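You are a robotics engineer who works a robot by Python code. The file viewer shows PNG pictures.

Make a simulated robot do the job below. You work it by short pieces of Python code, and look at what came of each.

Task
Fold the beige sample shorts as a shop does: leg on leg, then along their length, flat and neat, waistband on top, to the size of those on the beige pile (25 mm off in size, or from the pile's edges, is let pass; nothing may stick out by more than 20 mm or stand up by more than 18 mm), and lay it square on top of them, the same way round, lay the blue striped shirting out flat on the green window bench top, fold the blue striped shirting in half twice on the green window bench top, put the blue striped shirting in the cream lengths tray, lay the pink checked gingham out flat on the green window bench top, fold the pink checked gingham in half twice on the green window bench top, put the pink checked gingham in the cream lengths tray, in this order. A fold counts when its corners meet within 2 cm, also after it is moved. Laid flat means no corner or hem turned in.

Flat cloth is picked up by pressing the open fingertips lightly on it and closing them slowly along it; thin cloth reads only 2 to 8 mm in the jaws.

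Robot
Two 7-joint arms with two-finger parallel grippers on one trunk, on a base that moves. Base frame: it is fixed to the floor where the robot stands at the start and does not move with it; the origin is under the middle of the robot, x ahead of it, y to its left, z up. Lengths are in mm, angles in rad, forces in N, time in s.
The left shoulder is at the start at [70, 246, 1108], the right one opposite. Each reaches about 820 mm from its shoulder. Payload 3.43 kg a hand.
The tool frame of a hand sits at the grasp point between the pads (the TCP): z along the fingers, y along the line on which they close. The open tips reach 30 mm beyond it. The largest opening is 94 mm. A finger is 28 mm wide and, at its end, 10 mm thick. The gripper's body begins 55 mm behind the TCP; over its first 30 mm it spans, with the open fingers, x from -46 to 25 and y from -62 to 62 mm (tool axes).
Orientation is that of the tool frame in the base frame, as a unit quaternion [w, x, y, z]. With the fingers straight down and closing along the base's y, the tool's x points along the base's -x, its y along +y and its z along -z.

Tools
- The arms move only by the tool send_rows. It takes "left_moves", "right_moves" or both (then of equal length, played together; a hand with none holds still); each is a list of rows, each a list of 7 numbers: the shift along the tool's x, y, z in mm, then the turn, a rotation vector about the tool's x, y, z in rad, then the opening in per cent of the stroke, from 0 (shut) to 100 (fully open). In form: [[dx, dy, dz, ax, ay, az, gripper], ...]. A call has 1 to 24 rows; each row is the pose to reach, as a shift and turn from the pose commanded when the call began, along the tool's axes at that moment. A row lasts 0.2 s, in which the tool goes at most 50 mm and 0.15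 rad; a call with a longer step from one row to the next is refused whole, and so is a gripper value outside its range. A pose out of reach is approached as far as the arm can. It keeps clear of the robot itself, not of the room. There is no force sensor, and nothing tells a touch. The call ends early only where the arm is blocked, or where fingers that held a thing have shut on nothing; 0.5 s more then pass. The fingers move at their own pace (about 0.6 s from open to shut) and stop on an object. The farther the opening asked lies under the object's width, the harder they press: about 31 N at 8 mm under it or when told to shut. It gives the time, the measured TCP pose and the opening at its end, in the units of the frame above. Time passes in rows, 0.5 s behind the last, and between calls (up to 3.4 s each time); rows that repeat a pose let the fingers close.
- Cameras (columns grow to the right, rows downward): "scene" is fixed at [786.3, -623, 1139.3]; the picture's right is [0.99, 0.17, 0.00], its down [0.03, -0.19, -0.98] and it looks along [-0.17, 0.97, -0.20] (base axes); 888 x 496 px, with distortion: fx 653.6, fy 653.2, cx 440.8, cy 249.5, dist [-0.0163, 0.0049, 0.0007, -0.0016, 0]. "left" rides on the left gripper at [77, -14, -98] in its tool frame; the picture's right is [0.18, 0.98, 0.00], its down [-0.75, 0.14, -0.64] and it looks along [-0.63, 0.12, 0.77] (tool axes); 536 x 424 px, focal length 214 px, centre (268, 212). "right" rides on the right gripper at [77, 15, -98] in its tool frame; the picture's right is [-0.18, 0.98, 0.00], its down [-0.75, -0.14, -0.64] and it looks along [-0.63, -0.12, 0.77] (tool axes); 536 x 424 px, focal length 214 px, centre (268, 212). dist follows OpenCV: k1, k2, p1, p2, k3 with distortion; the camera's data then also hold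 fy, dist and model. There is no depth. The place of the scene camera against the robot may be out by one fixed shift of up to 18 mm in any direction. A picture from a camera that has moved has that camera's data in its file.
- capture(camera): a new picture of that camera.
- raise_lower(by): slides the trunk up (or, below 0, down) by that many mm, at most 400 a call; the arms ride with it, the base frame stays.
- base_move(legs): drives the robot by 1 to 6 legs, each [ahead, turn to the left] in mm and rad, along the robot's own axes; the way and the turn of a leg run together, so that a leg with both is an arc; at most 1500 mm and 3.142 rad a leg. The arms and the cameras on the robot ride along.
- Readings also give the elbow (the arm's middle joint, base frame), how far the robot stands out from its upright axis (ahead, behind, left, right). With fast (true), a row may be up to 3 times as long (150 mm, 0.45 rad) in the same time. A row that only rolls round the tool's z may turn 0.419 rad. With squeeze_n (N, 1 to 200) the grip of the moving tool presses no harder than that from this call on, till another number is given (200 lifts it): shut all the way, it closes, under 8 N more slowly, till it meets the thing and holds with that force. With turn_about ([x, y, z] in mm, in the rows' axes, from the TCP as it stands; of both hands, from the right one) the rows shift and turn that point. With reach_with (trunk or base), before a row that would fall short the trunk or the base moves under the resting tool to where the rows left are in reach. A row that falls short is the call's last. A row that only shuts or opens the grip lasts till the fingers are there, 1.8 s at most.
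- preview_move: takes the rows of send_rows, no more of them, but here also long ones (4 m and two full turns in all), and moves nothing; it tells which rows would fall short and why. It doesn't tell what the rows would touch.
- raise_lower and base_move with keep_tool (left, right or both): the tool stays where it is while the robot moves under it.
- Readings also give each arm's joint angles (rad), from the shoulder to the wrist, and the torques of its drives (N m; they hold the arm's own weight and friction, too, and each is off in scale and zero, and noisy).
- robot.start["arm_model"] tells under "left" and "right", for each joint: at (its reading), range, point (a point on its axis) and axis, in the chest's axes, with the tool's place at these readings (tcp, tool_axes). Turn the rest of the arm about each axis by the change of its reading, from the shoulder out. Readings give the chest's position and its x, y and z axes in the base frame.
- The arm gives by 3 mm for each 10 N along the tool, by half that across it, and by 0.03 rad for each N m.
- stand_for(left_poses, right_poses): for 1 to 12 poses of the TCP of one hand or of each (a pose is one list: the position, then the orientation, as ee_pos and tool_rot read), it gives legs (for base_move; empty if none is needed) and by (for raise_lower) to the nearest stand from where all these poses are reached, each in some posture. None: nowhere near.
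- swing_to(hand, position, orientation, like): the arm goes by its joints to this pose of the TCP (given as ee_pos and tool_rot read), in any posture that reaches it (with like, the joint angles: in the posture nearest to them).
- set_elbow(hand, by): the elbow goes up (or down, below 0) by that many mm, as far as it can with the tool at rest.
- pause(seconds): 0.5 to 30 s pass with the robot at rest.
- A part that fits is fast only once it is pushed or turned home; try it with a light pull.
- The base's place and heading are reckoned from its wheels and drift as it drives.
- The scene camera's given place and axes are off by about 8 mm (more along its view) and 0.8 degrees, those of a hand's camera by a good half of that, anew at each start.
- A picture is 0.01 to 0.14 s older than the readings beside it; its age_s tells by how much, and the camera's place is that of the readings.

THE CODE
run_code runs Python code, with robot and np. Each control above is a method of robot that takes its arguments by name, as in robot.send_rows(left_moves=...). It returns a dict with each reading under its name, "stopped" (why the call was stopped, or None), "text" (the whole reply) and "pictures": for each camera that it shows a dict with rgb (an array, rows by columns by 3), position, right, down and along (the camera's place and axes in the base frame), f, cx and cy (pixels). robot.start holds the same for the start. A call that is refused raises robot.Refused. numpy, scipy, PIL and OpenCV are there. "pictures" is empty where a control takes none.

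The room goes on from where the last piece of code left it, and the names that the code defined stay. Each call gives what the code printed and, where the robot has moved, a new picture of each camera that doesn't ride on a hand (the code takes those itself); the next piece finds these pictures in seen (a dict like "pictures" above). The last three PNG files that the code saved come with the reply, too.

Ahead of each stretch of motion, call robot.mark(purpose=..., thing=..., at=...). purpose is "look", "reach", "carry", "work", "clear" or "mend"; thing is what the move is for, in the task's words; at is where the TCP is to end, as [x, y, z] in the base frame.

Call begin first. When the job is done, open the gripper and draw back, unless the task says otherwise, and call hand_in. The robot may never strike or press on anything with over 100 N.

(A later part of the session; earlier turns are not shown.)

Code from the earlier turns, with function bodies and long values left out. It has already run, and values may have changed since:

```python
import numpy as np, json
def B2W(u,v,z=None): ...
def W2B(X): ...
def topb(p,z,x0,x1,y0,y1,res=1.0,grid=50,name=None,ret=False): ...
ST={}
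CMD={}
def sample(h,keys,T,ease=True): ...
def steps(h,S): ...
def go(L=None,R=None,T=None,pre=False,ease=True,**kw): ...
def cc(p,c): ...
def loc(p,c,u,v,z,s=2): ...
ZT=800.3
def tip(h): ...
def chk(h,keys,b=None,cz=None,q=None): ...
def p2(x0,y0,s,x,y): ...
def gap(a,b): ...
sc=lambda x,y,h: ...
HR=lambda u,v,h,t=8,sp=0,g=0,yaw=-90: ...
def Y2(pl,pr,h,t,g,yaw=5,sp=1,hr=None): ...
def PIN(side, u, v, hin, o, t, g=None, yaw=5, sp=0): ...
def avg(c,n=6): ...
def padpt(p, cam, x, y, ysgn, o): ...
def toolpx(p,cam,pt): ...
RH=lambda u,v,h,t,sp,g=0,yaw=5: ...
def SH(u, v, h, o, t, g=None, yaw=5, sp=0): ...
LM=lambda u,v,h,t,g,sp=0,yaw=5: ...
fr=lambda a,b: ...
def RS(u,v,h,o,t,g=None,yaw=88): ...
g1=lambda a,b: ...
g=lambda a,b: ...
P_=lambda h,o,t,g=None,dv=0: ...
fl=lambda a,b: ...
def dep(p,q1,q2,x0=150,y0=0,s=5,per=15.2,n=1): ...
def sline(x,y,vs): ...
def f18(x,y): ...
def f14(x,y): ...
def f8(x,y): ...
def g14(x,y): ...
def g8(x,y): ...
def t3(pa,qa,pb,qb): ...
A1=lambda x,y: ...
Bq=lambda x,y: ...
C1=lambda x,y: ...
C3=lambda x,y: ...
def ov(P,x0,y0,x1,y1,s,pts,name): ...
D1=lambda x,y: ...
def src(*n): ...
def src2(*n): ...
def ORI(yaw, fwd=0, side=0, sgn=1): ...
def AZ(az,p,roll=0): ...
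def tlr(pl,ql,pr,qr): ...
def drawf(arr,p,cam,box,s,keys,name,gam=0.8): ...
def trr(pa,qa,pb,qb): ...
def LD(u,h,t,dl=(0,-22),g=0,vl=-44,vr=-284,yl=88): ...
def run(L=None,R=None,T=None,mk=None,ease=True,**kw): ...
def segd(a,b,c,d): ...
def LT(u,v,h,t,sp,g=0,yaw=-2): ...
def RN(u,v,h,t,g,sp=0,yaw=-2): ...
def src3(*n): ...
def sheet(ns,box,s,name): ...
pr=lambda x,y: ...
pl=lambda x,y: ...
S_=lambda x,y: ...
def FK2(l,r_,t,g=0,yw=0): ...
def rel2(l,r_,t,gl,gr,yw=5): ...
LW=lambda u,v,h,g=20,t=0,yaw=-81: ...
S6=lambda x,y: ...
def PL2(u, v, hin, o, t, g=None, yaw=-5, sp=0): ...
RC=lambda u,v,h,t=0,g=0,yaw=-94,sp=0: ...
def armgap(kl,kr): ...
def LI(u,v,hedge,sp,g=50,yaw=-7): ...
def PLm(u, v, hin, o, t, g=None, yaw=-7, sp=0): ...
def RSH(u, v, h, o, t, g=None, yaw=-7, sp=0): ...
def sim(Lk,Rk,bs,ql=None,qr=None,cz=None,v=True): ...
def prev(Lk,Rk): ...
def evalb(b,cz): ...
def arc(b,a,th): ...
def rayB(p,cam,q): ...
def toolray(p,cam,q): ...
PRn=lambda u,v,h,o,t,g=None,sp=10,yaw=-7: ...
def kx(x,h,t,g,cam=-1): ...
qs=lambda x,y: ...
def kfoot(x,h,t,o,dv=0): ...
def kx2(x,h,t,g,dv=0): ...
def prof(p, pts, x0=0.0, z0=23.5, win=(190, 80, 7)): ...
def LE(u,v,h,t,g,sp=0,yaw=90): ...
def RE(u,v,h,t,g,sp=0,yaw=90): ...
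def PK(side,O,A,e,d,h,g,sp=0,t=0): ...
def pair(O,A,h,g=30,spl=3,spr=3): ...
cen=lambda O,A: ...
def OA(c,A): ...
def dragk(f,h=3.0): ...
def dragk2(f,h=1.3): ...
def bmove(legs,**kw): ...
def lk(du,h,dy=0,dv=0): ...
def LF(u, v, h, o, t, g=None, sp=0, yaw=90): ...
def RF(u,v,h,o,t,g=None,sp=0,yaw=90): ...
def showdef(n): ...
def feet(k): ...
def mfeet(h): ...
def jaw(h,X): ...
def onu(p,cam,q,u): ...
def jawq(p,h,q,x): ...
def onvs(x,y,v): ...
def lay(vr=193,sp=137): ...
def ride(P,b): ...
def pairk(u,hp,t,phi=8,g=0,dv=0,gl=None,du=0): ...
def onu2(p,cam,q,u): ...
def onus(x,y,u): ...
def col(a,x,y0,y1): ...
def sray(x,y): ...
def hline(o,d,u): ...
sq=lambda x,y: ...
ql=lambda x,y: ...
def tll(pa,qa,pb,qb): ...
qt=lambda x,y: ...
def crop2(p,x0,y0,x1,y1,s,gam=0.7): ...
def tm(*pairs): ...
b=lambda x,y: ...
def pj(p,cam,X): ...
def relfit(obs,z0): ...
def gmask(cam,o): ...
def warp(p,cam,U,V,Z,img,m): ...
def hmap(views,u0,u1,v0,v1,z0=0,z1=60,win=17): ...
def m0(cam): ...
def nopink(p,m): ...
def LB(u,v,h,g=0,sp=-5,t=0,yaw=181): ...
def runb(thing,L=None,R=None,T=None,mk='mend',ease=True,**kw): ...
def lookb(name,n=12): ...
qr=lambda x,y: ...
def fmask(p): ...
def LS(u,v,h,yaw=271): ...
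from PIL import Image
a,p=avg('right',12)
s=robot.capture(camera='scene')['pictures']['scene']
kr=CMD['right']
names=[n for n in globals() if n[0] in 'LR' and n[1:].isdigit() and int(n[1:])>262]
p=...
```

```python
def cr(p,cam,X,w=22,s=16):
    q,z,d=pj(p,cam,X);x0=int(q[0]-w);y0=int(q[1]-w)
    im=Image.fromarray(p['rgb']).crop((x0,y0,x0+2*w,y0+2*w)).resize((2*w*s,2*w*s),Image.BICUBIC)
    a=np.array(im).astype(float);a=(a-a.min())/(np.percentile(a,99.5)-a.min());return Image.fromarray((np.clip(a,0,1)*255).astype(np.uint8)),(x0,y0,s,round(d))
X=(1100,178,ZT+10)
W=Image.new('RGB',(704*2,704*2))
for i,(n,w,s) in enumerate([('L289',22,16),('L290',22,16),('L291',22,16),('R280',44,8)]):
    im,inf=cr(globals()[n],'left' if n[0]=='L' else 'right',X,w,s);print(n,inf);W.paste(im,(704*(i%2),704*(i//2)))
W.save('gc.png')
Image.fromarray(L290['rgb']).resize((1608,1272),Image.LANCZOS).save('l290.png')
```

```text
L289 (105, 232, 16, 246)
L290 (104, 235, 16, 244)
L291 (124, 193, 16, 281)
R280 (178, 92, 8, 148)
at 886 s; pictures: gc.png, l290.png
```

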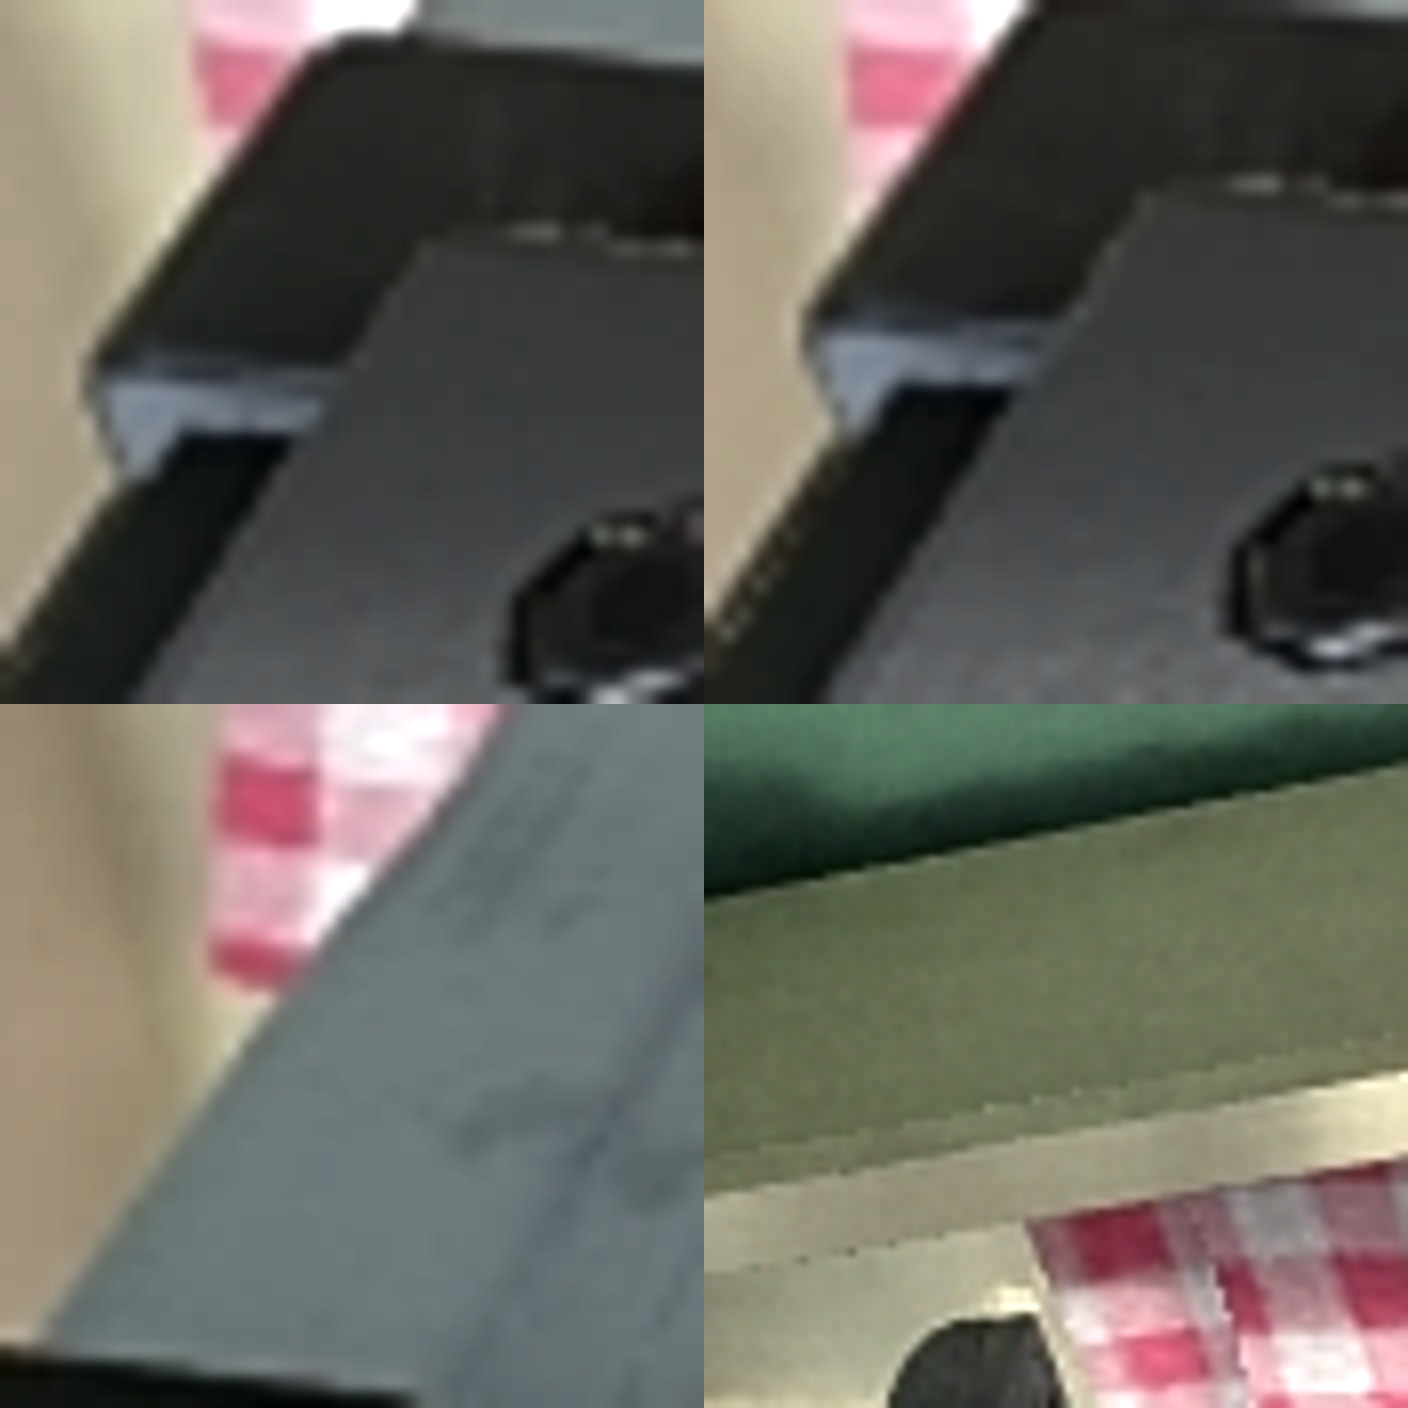

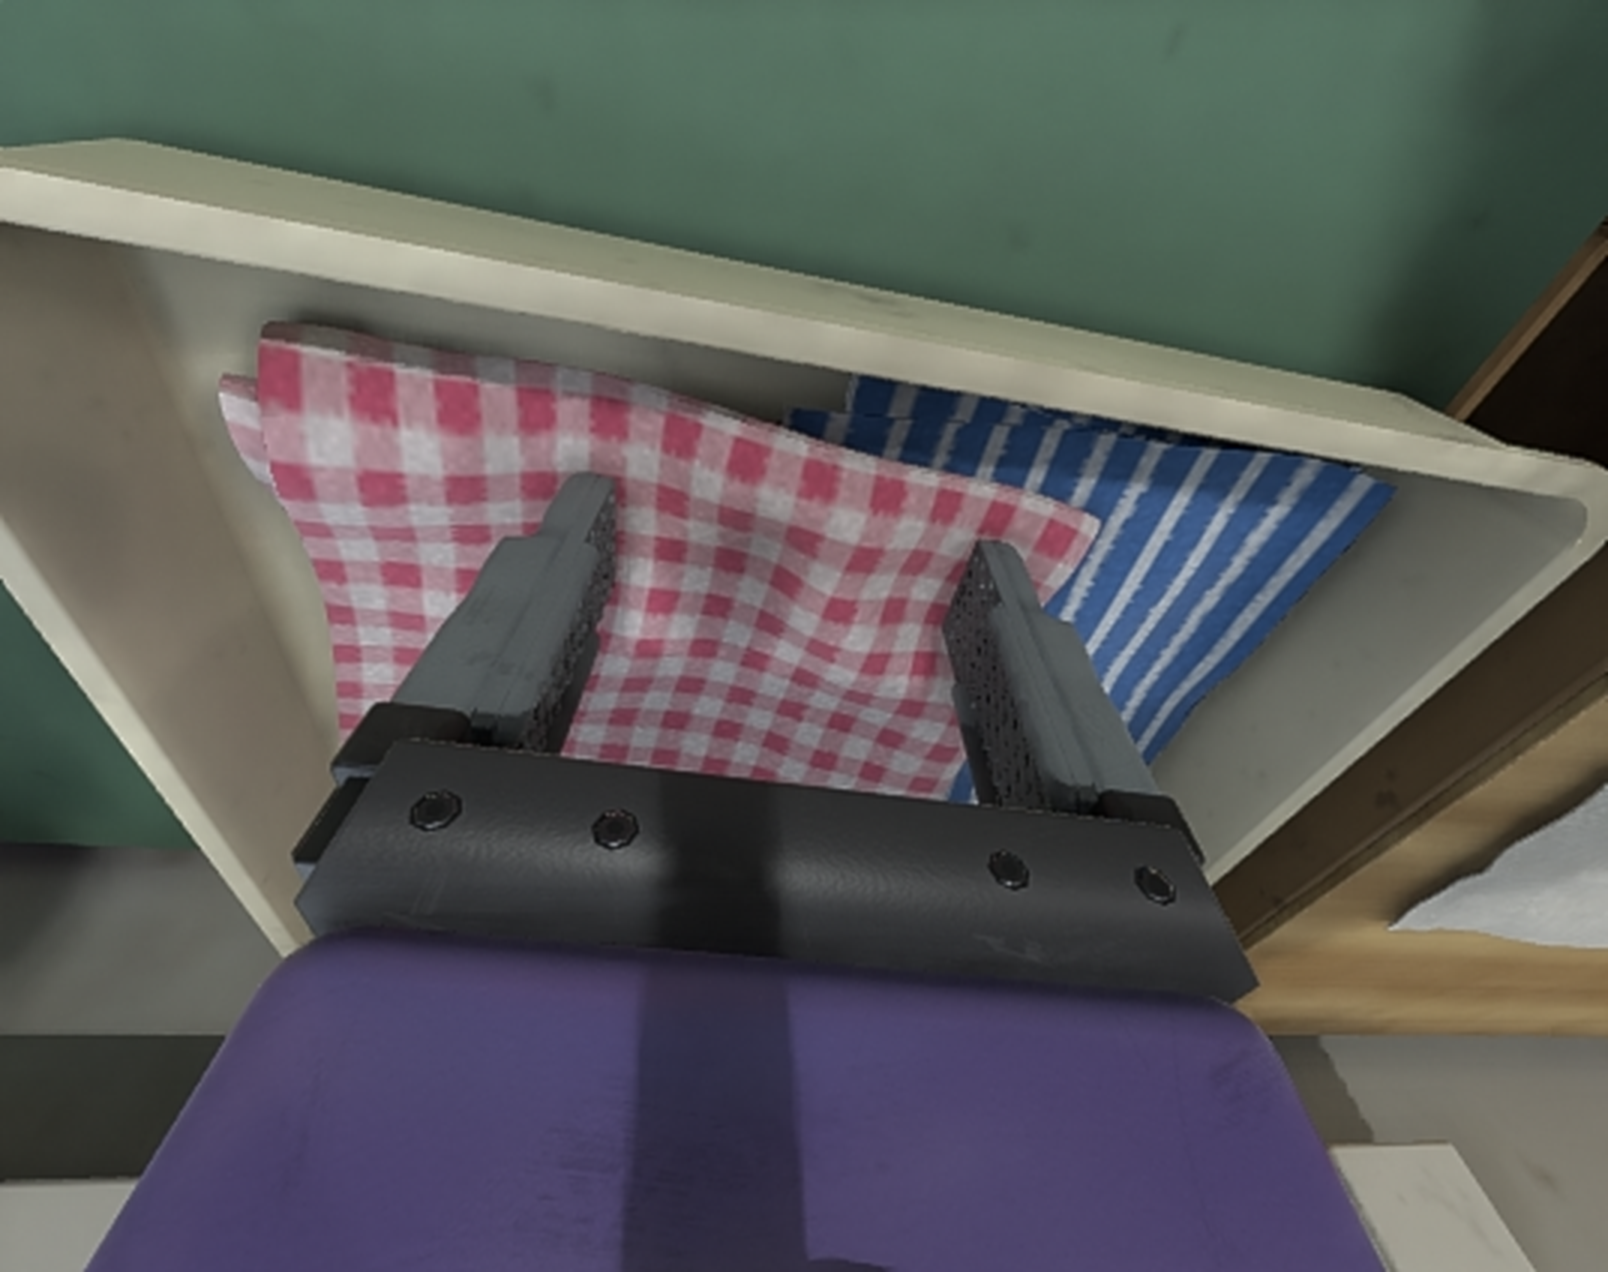

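```python
showdef('oriy');showdef('RE');showdef('TK')
pr,Rr,gr=CMD['right'];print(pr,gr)
kL=[LB(965,430,100,40,0,0,yaw=271),LB(1025,320,95,55,0,0,yaw=271),LB(1052,257,74,60,0,0,yaw=271)]
kR=[(pr+np.array([-10,-15,4]),Rr,75),(pr+np.array([-35,-55,12]),Rr,95),(pr+np.array([-45,-70,15]),Rr,100)]
for a,b in zip(kL,kR): print(gap(a,b),armgap(a,b))
chk('left',kL);chk('right',kR)
r=go(L=kL,R=kR,T=[3,4,3],pre=True);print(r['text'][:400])
for h,k in(('left',kL),('right',kR)):print(steps(h,sample(h,k,[3,4,3])))
```

```text
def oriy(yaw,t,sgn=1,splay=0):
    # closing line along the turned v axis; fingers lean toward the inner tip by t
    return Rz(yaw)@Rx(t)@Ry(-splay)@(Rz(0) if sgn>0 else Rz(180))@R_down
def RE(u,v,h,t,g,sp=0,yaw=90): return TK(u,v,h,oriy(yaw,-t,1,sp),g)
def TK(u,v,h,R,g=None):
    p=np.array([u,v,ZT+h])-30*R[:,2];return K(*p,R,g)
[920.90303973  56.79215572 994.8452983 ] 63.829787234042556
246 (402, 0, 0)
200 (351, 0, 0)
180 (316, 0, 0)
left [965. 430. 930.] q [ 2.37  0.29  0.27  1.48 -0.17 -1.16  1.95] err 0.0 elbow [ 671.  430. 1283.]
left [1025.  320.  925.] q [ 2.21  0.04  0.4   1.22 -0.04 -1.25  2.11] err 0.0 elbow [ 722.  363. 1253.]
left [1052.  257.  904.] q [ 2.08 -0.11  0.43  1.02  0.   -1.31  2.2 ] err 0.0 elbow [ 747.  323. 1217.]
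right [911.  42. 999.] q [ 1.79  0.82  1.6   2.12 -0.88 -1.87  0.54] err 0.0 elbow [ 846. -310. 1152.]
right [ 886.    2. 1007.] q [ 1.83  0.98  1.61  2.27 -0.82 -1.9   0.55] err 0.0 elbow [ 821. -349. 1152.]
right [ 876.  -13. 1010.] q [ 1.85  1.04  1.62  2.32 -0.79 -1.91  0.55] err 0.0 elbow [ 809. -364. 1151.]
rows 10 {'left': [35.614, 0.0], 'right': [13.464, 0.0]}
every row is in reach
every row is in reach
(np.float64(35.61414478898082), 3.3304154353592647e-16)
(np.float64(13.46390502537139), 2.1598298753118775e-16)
at 886 s; pictures: scene
```

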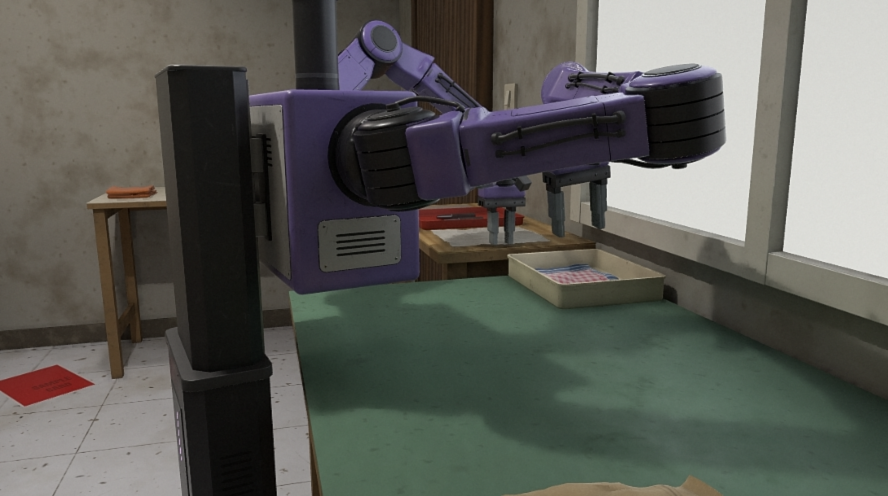

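```python
r=runb('pink checked gingham',L=kL,R=kR,T=[3,4,3],mk='look')
print(r['stopped'],tip('left'),tip('right'))
a,p=lookb('L297',16)
print(W2B(cc(p,'left')['position']))
im,inf=cr(p,'left',(1100,176,ZT+8),40,14);print(inf);im.save('g297.png')
Image.fromarray(p['rgb']).resize((1608,1272),Image.LANCZOS).save('l297.png')
```

```text
rows 10 {'left': [35.614, 0.0], 'right': [13.464, 0.0]}
every row is in reach
rows 10 {'left': [35.614, 0.0], 'right': [13.464, 0.0]}
t 888.0 stopped None base [469.2  49.9  13.4] chest z 1101.7
left [1051.6  257.3  905. ] err [-0.4  0.3  0.7] rot err [0.1 0.2 0.1] open 58.9 q [2.08, -0.13, 0.42, 1.01, 0.03, -1.32, 2.2] elbow [ 746.  322. 1217.]
right [ 875.3  -13.1 1009.5] err [-0.6  0.2 -0.3] rot err [ 0.2 -0.2  0.2] open 92.6 q [1.86, 1.05, 1.61, 2.33, -0.79, -1.9, 0.52] elbow [ 805. -364. 1151.]
None [1051.5  257.4   74.7] [879.5  -9.7 179.7]
[1066.65390991  172.06756382 1005.49593295]
(178, -14, 14, 200)
at 888 s; pictures: scene, g297.png, l297.png
```

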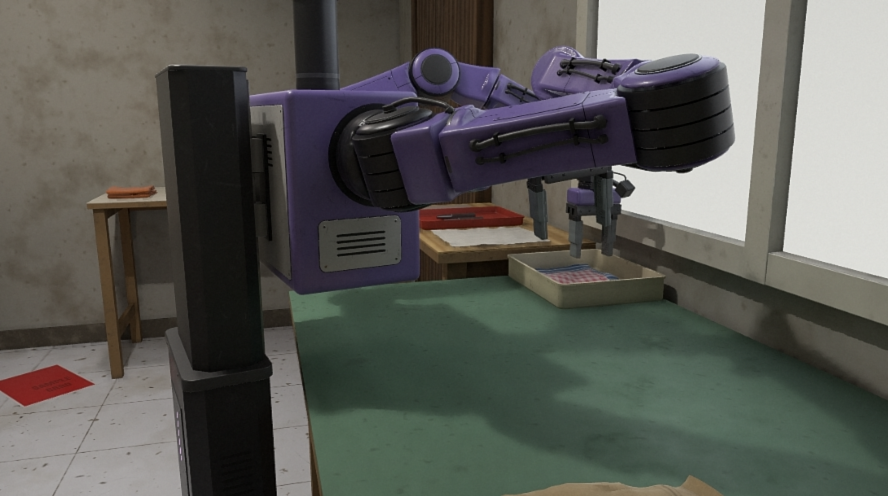

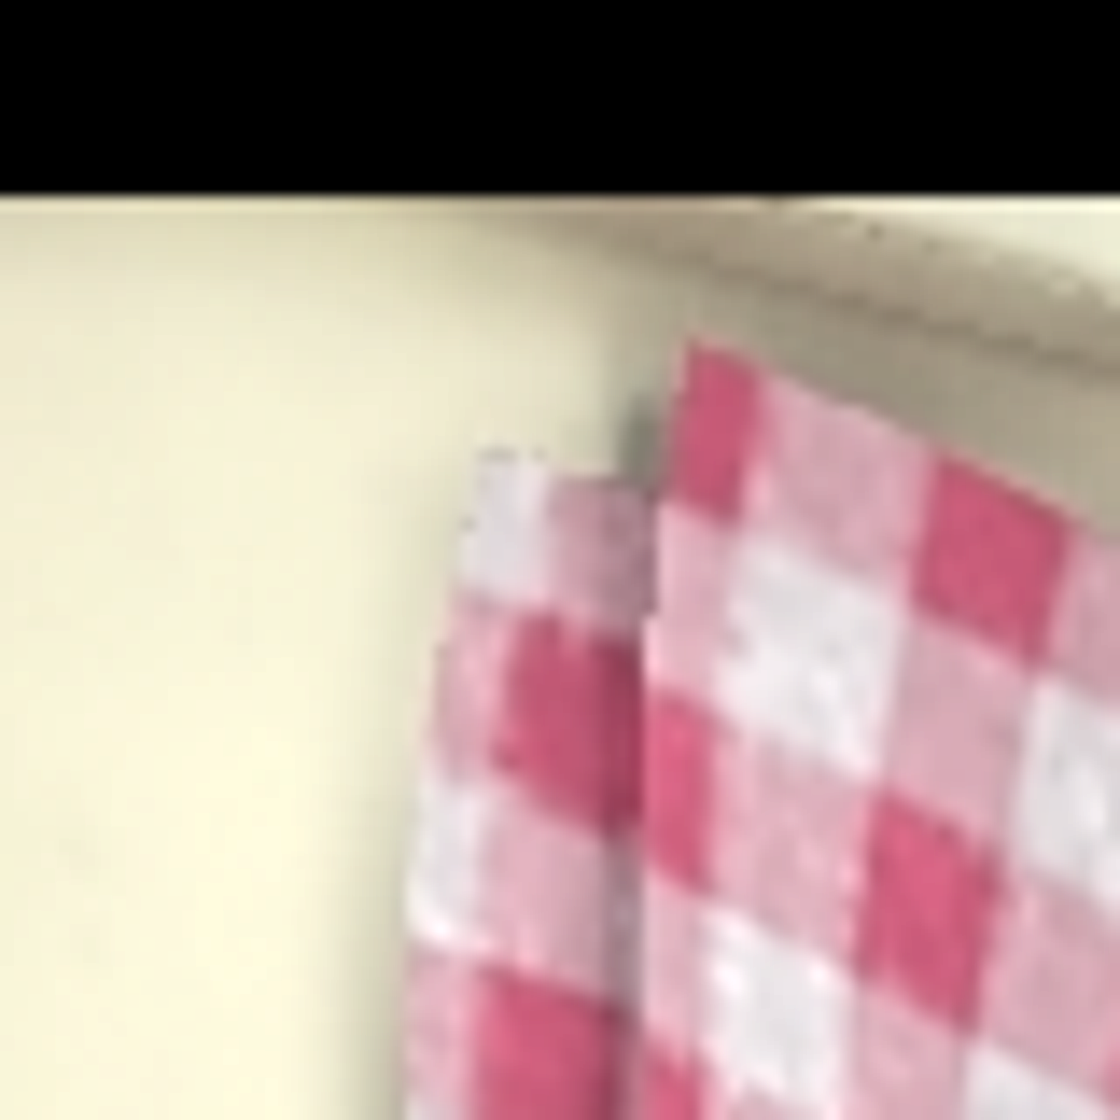

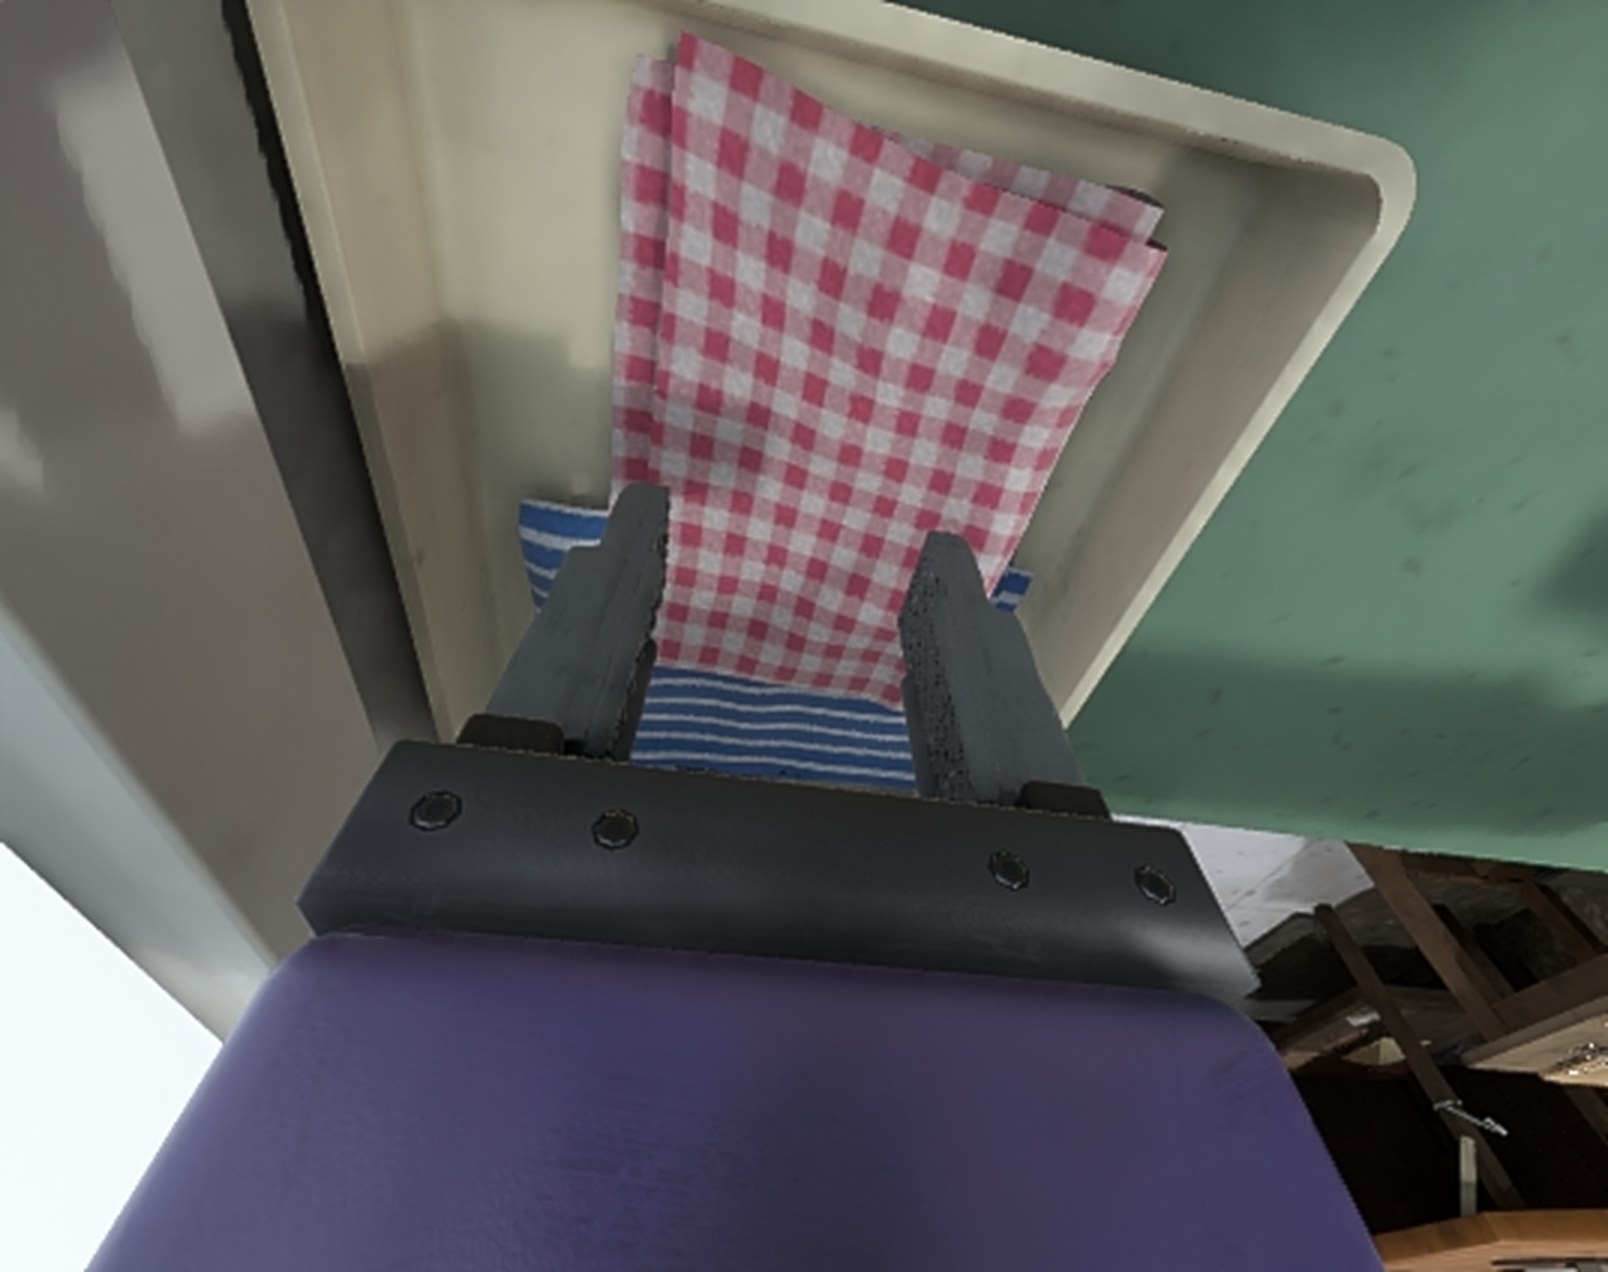

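```python
qa=p2(178,-14,14,692,338);qb=p2(178,-14,14,483,450)
print('top',tm((L297,qa),(L291,p2(124,193,16,208,268))))
for h in(4,8,12,16,20): print(h,loc(L297,'left',*qa,ZT+h),loc(L297,'left',*qb,ZT+h))
topb(cc(L297,'left'),ZT+8,950,1130,155,260,0.15,10,'t297.png')
```

```text
top (array([1095.2,  166.9,    6.5]), [0.2, 0.2])
4 [1095.4  166.7  804.3] [1105.2  172.9  804.3]
8 [1094.8  166.8  808.3] [1104.5  172.9  808.3]
12 [1094.3  166.9  812.3] [1103.7  172.9  812.3]
16 [1093.7  167.   816.3] [1102.9  172.9  816.3]
20 [1093.1  167.1  820.3] [1102.2  172.8  820.3]
at 888 s; pictures: t297.png.png
```

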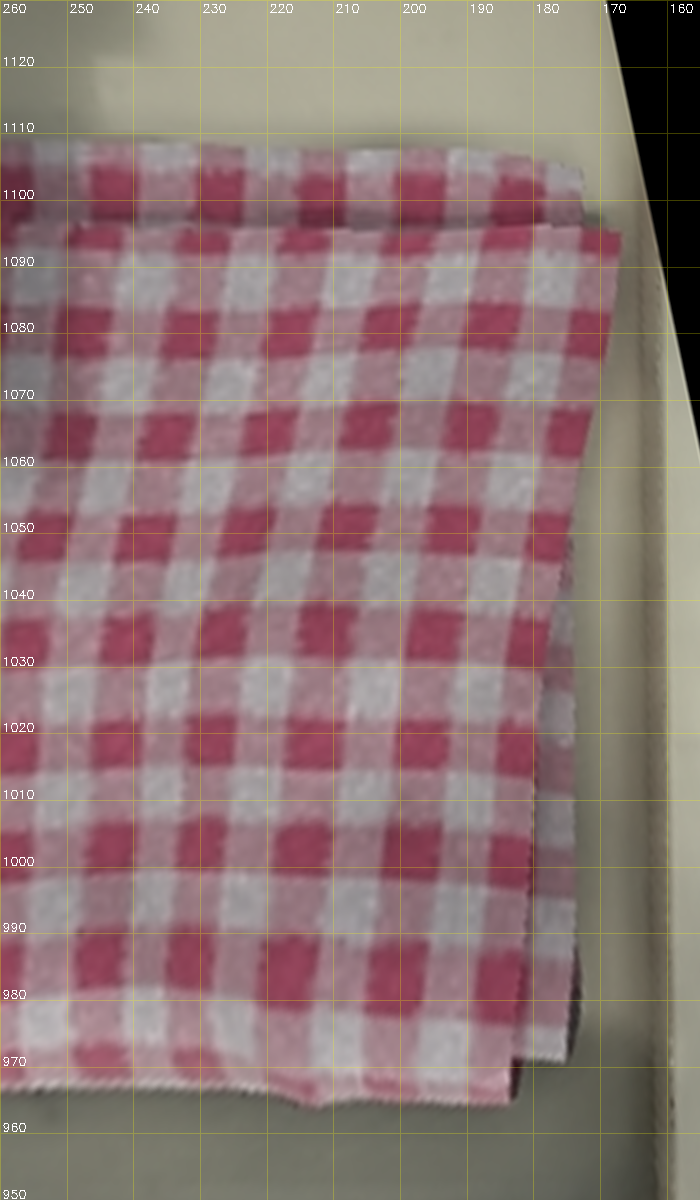

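```python
kL=[LB(1010,275,120,80,0,0,yaw=271),LB(880,330,180,100,0,0,yaw=271)]
for a in kL: print(gap(a,CMD['right']),armgap(a,CMD['right']))
chk('left',kL)
r=runb('cream lengths tray',L=kL,T=[3,5],mk='clear')
print(r['stopped'],tip('left'),tip('right'))
a,p=lookb('L298',12)
Image.fromarray(p['rgb']).resize((1608,1272),Image.LANCZOS).save('l298.png')
a,s=avg('scene',6)
s0=robot.start['pictures']['scene']['rgb']
W=Image.new('RGB',(1332,1488));W.paste(Image.fromarray(s0).resize((1332,744),Image.LANCZOS),(0,0));W.paste(Image.fromarray(a.astype(np.uint8)).resize((1332,744),Image.LANCZOS),(0,744));W.save('cmp.png')
```

```text
170 (329, 0, 0)
202 (363, 0, 0)
left [1010.  275.  950.] q [ 2.31 -0.02  0.43  1.31  0.01 -1.26  2.19] err 0.0 elbow [ 710.  341. 1276.]
left [ 880.  330. 1010.] q [ 2.78  0.22  0.34  1.9  -0.06 -1.17  2.14] err 0.0 elbow [ 590.  388. 1359.]
rows 8 {'left': [36.933, 0.0]}
every row is in reach
rows 8 {'left': [36.933, 0.0]}
t 890.1 stopped None base [469.2  49.9  13.4] chest z 1101.5
left [ 878.9  329.9 1010.5] err [-1.1 -0.1  0.2] rot err [-0.1 -0.1  0. ] open 91.8 q [2.78, 0.24, 0.36, 1.9, -0.08, -1.18, 2.17] elbow [ 589.  396. 1357.]
right [ 874.9  -13.1 1009.6] err [-1.   0.1 -0.2] rot err [ 0.3 -0.   0.2] open 92.6 q [1.84, 1.05, 1.63, 2.33, -0.79, -1.91, 0.53] elbow [ 806. -364. 1148.]
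None [878.9 329.9 180.2] [879.   -9.8 179.8]
at 890 s; pictures: scene, l298.png, cmp.png
```

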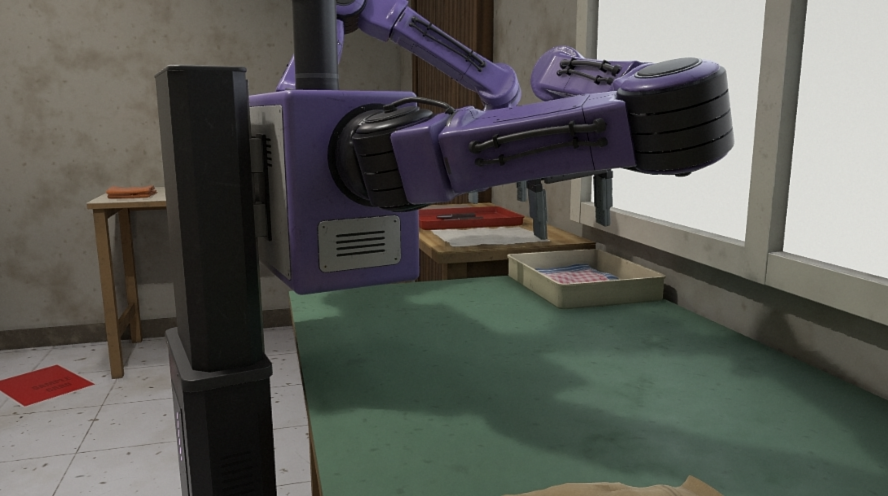

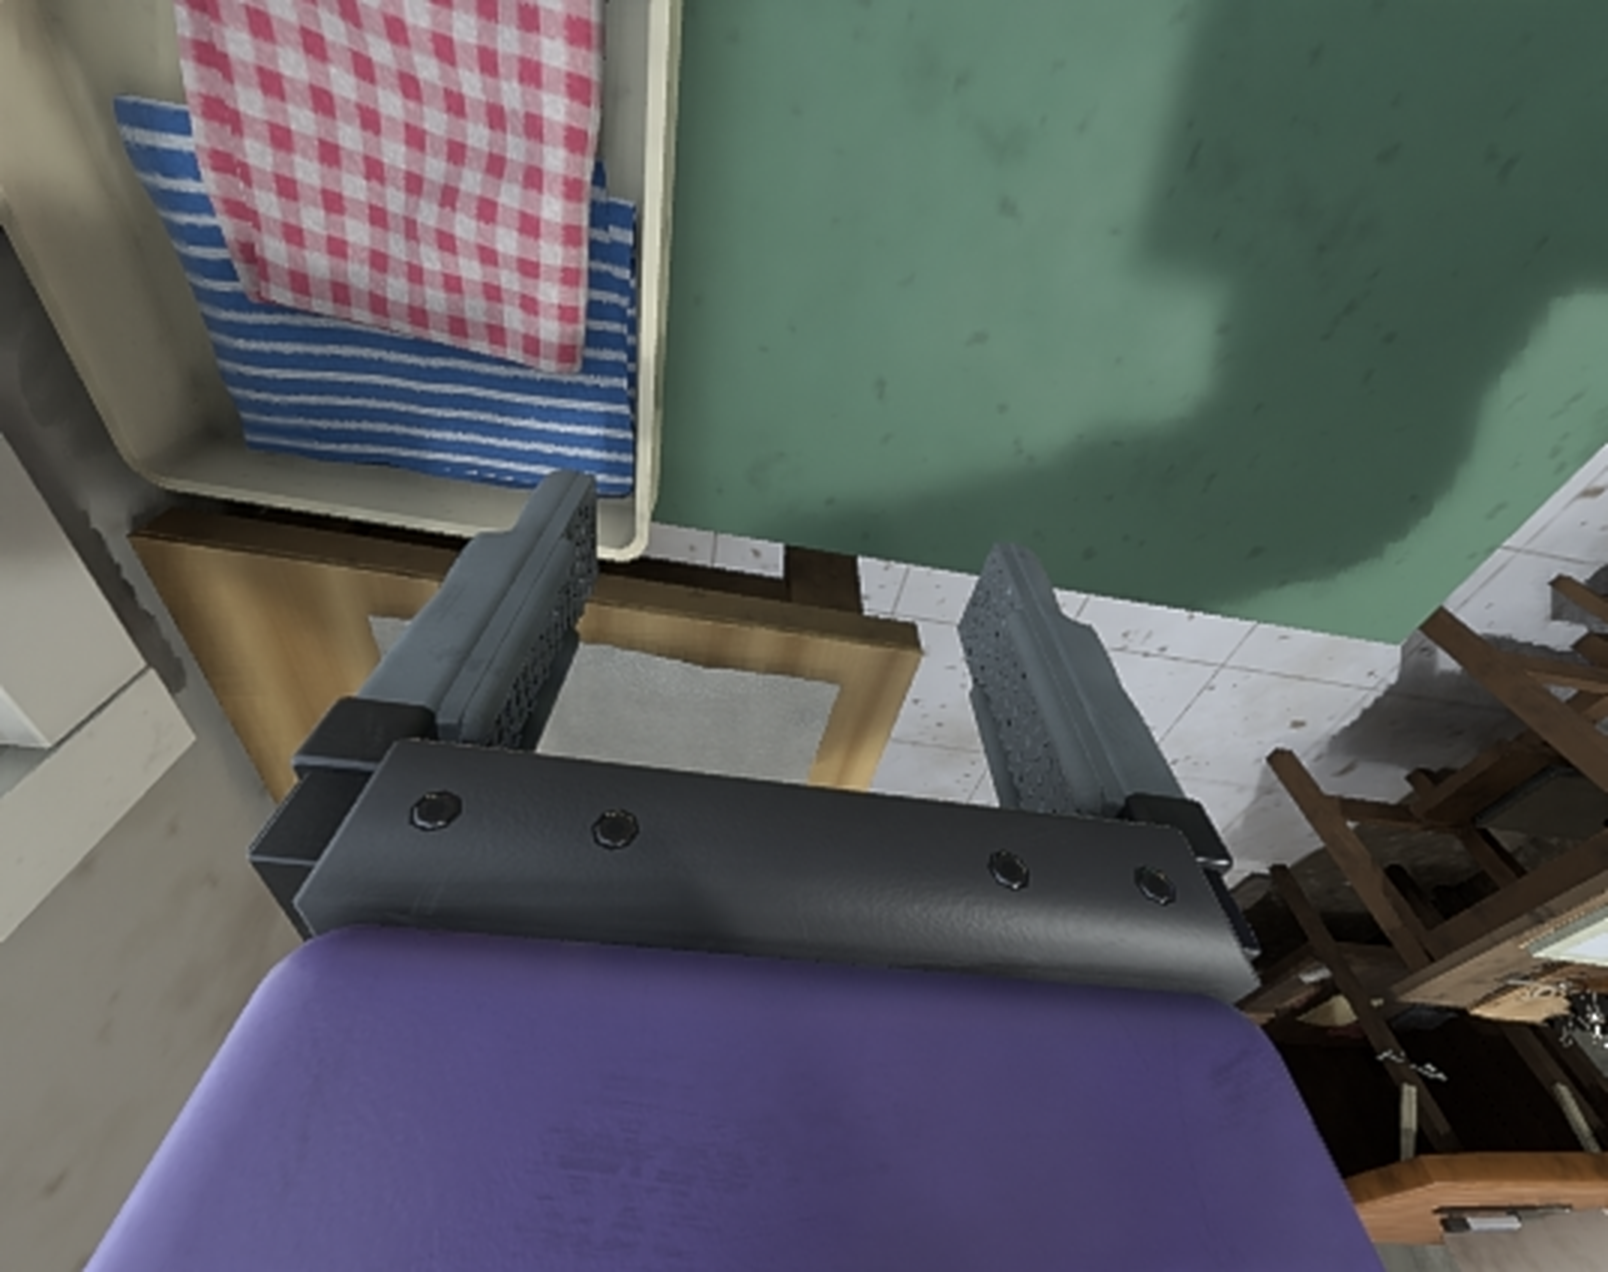

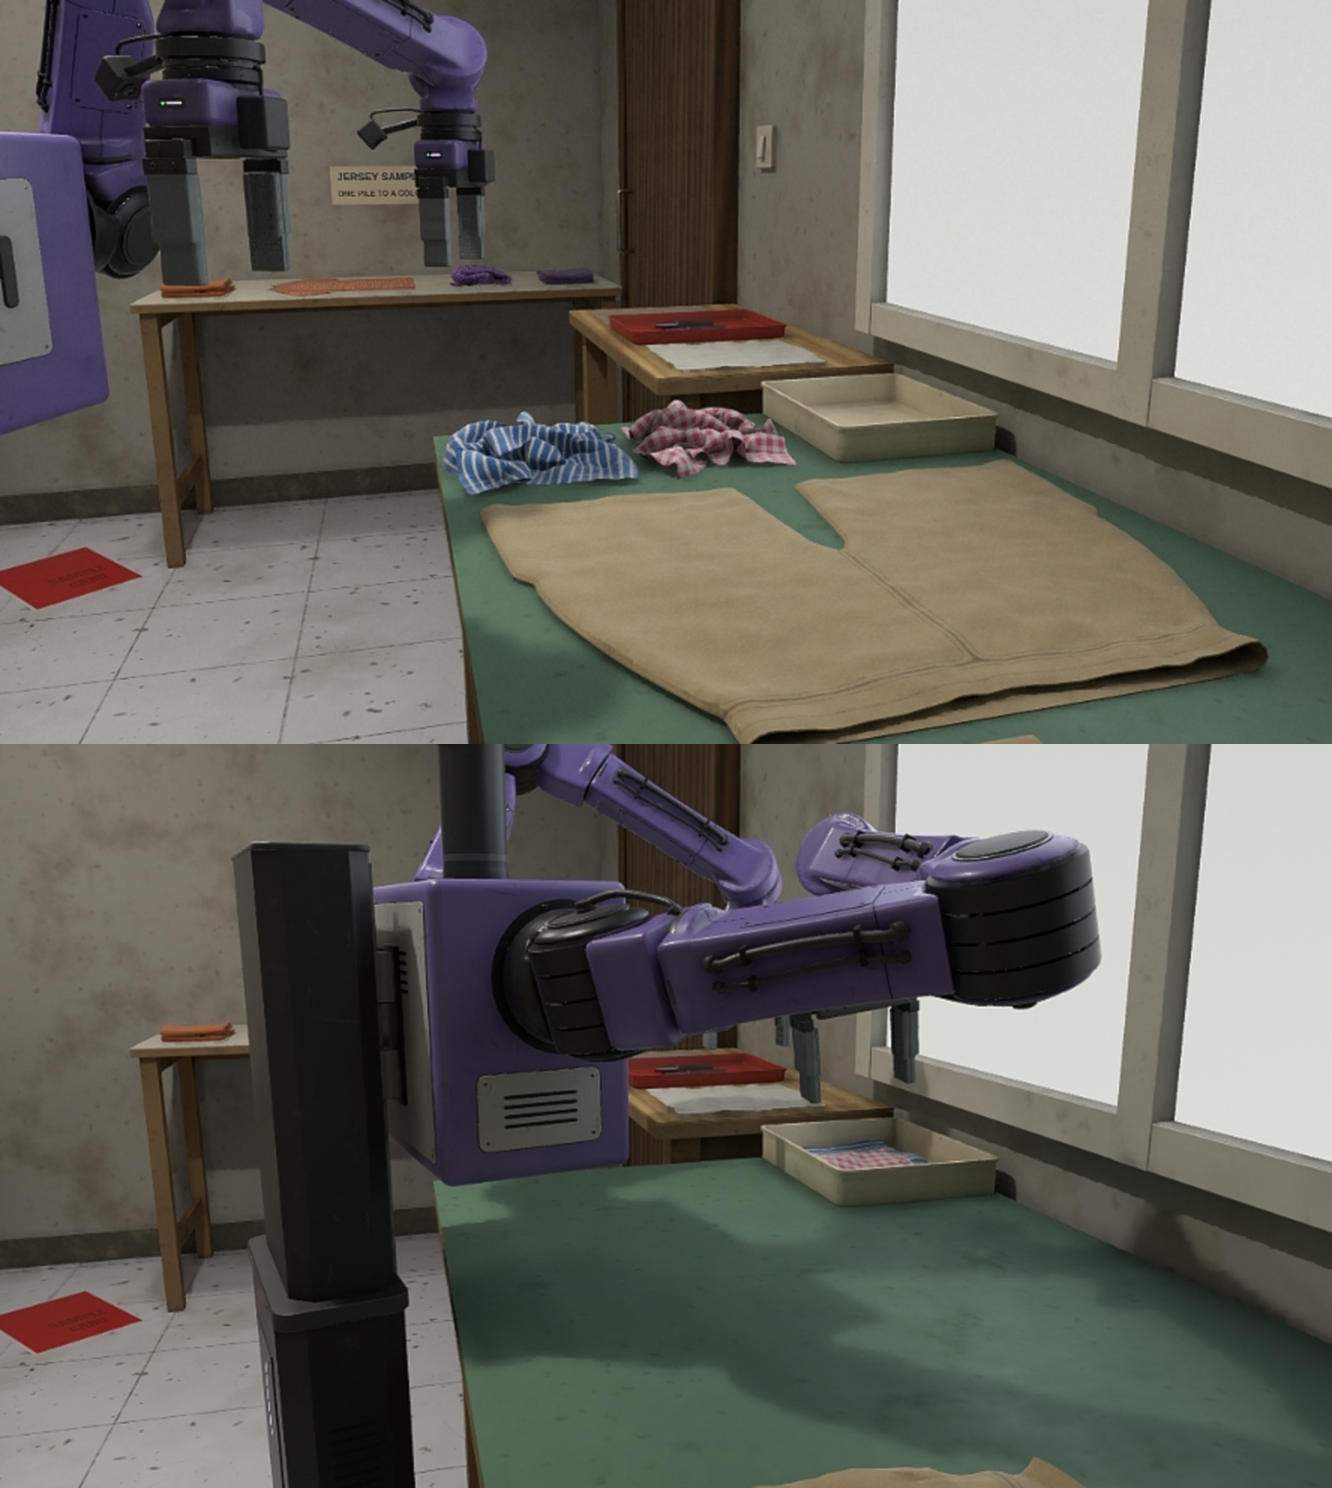

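```python
q,z,d=pj(L298,'left',(949.3,412.1,ZT+15.8));print(q)
im,inf=cr(L298,'left',(949.3,412.1,ZT+15.8),24,20);print(inf,(q[0]-inf[0])*20,(q[1]-inf[1])*20);im.save('b298.png')
```

```text
[209.47779081 164.24471654]
(185, 140, 20, 344) 489.55581613883965 484.89433073549776
at 890 s; pictures: b298.png
```

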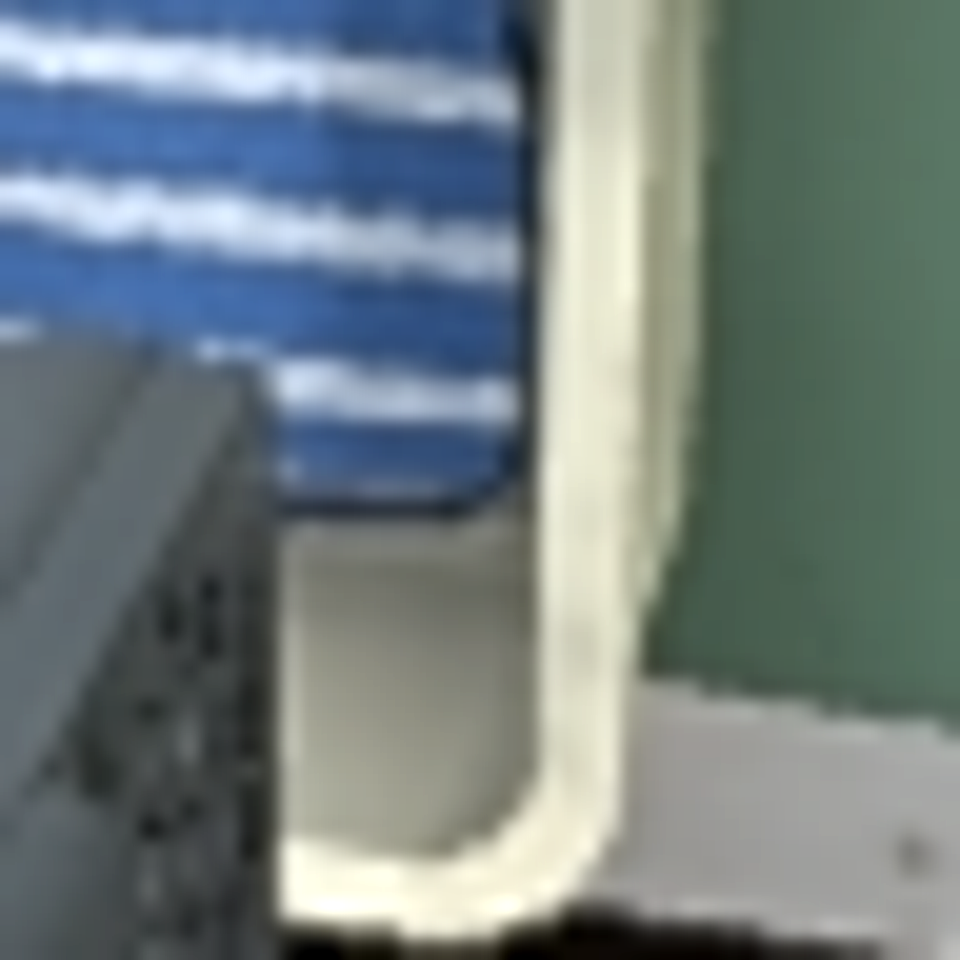

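Request:
hand_in()

```text
Handed in.
```

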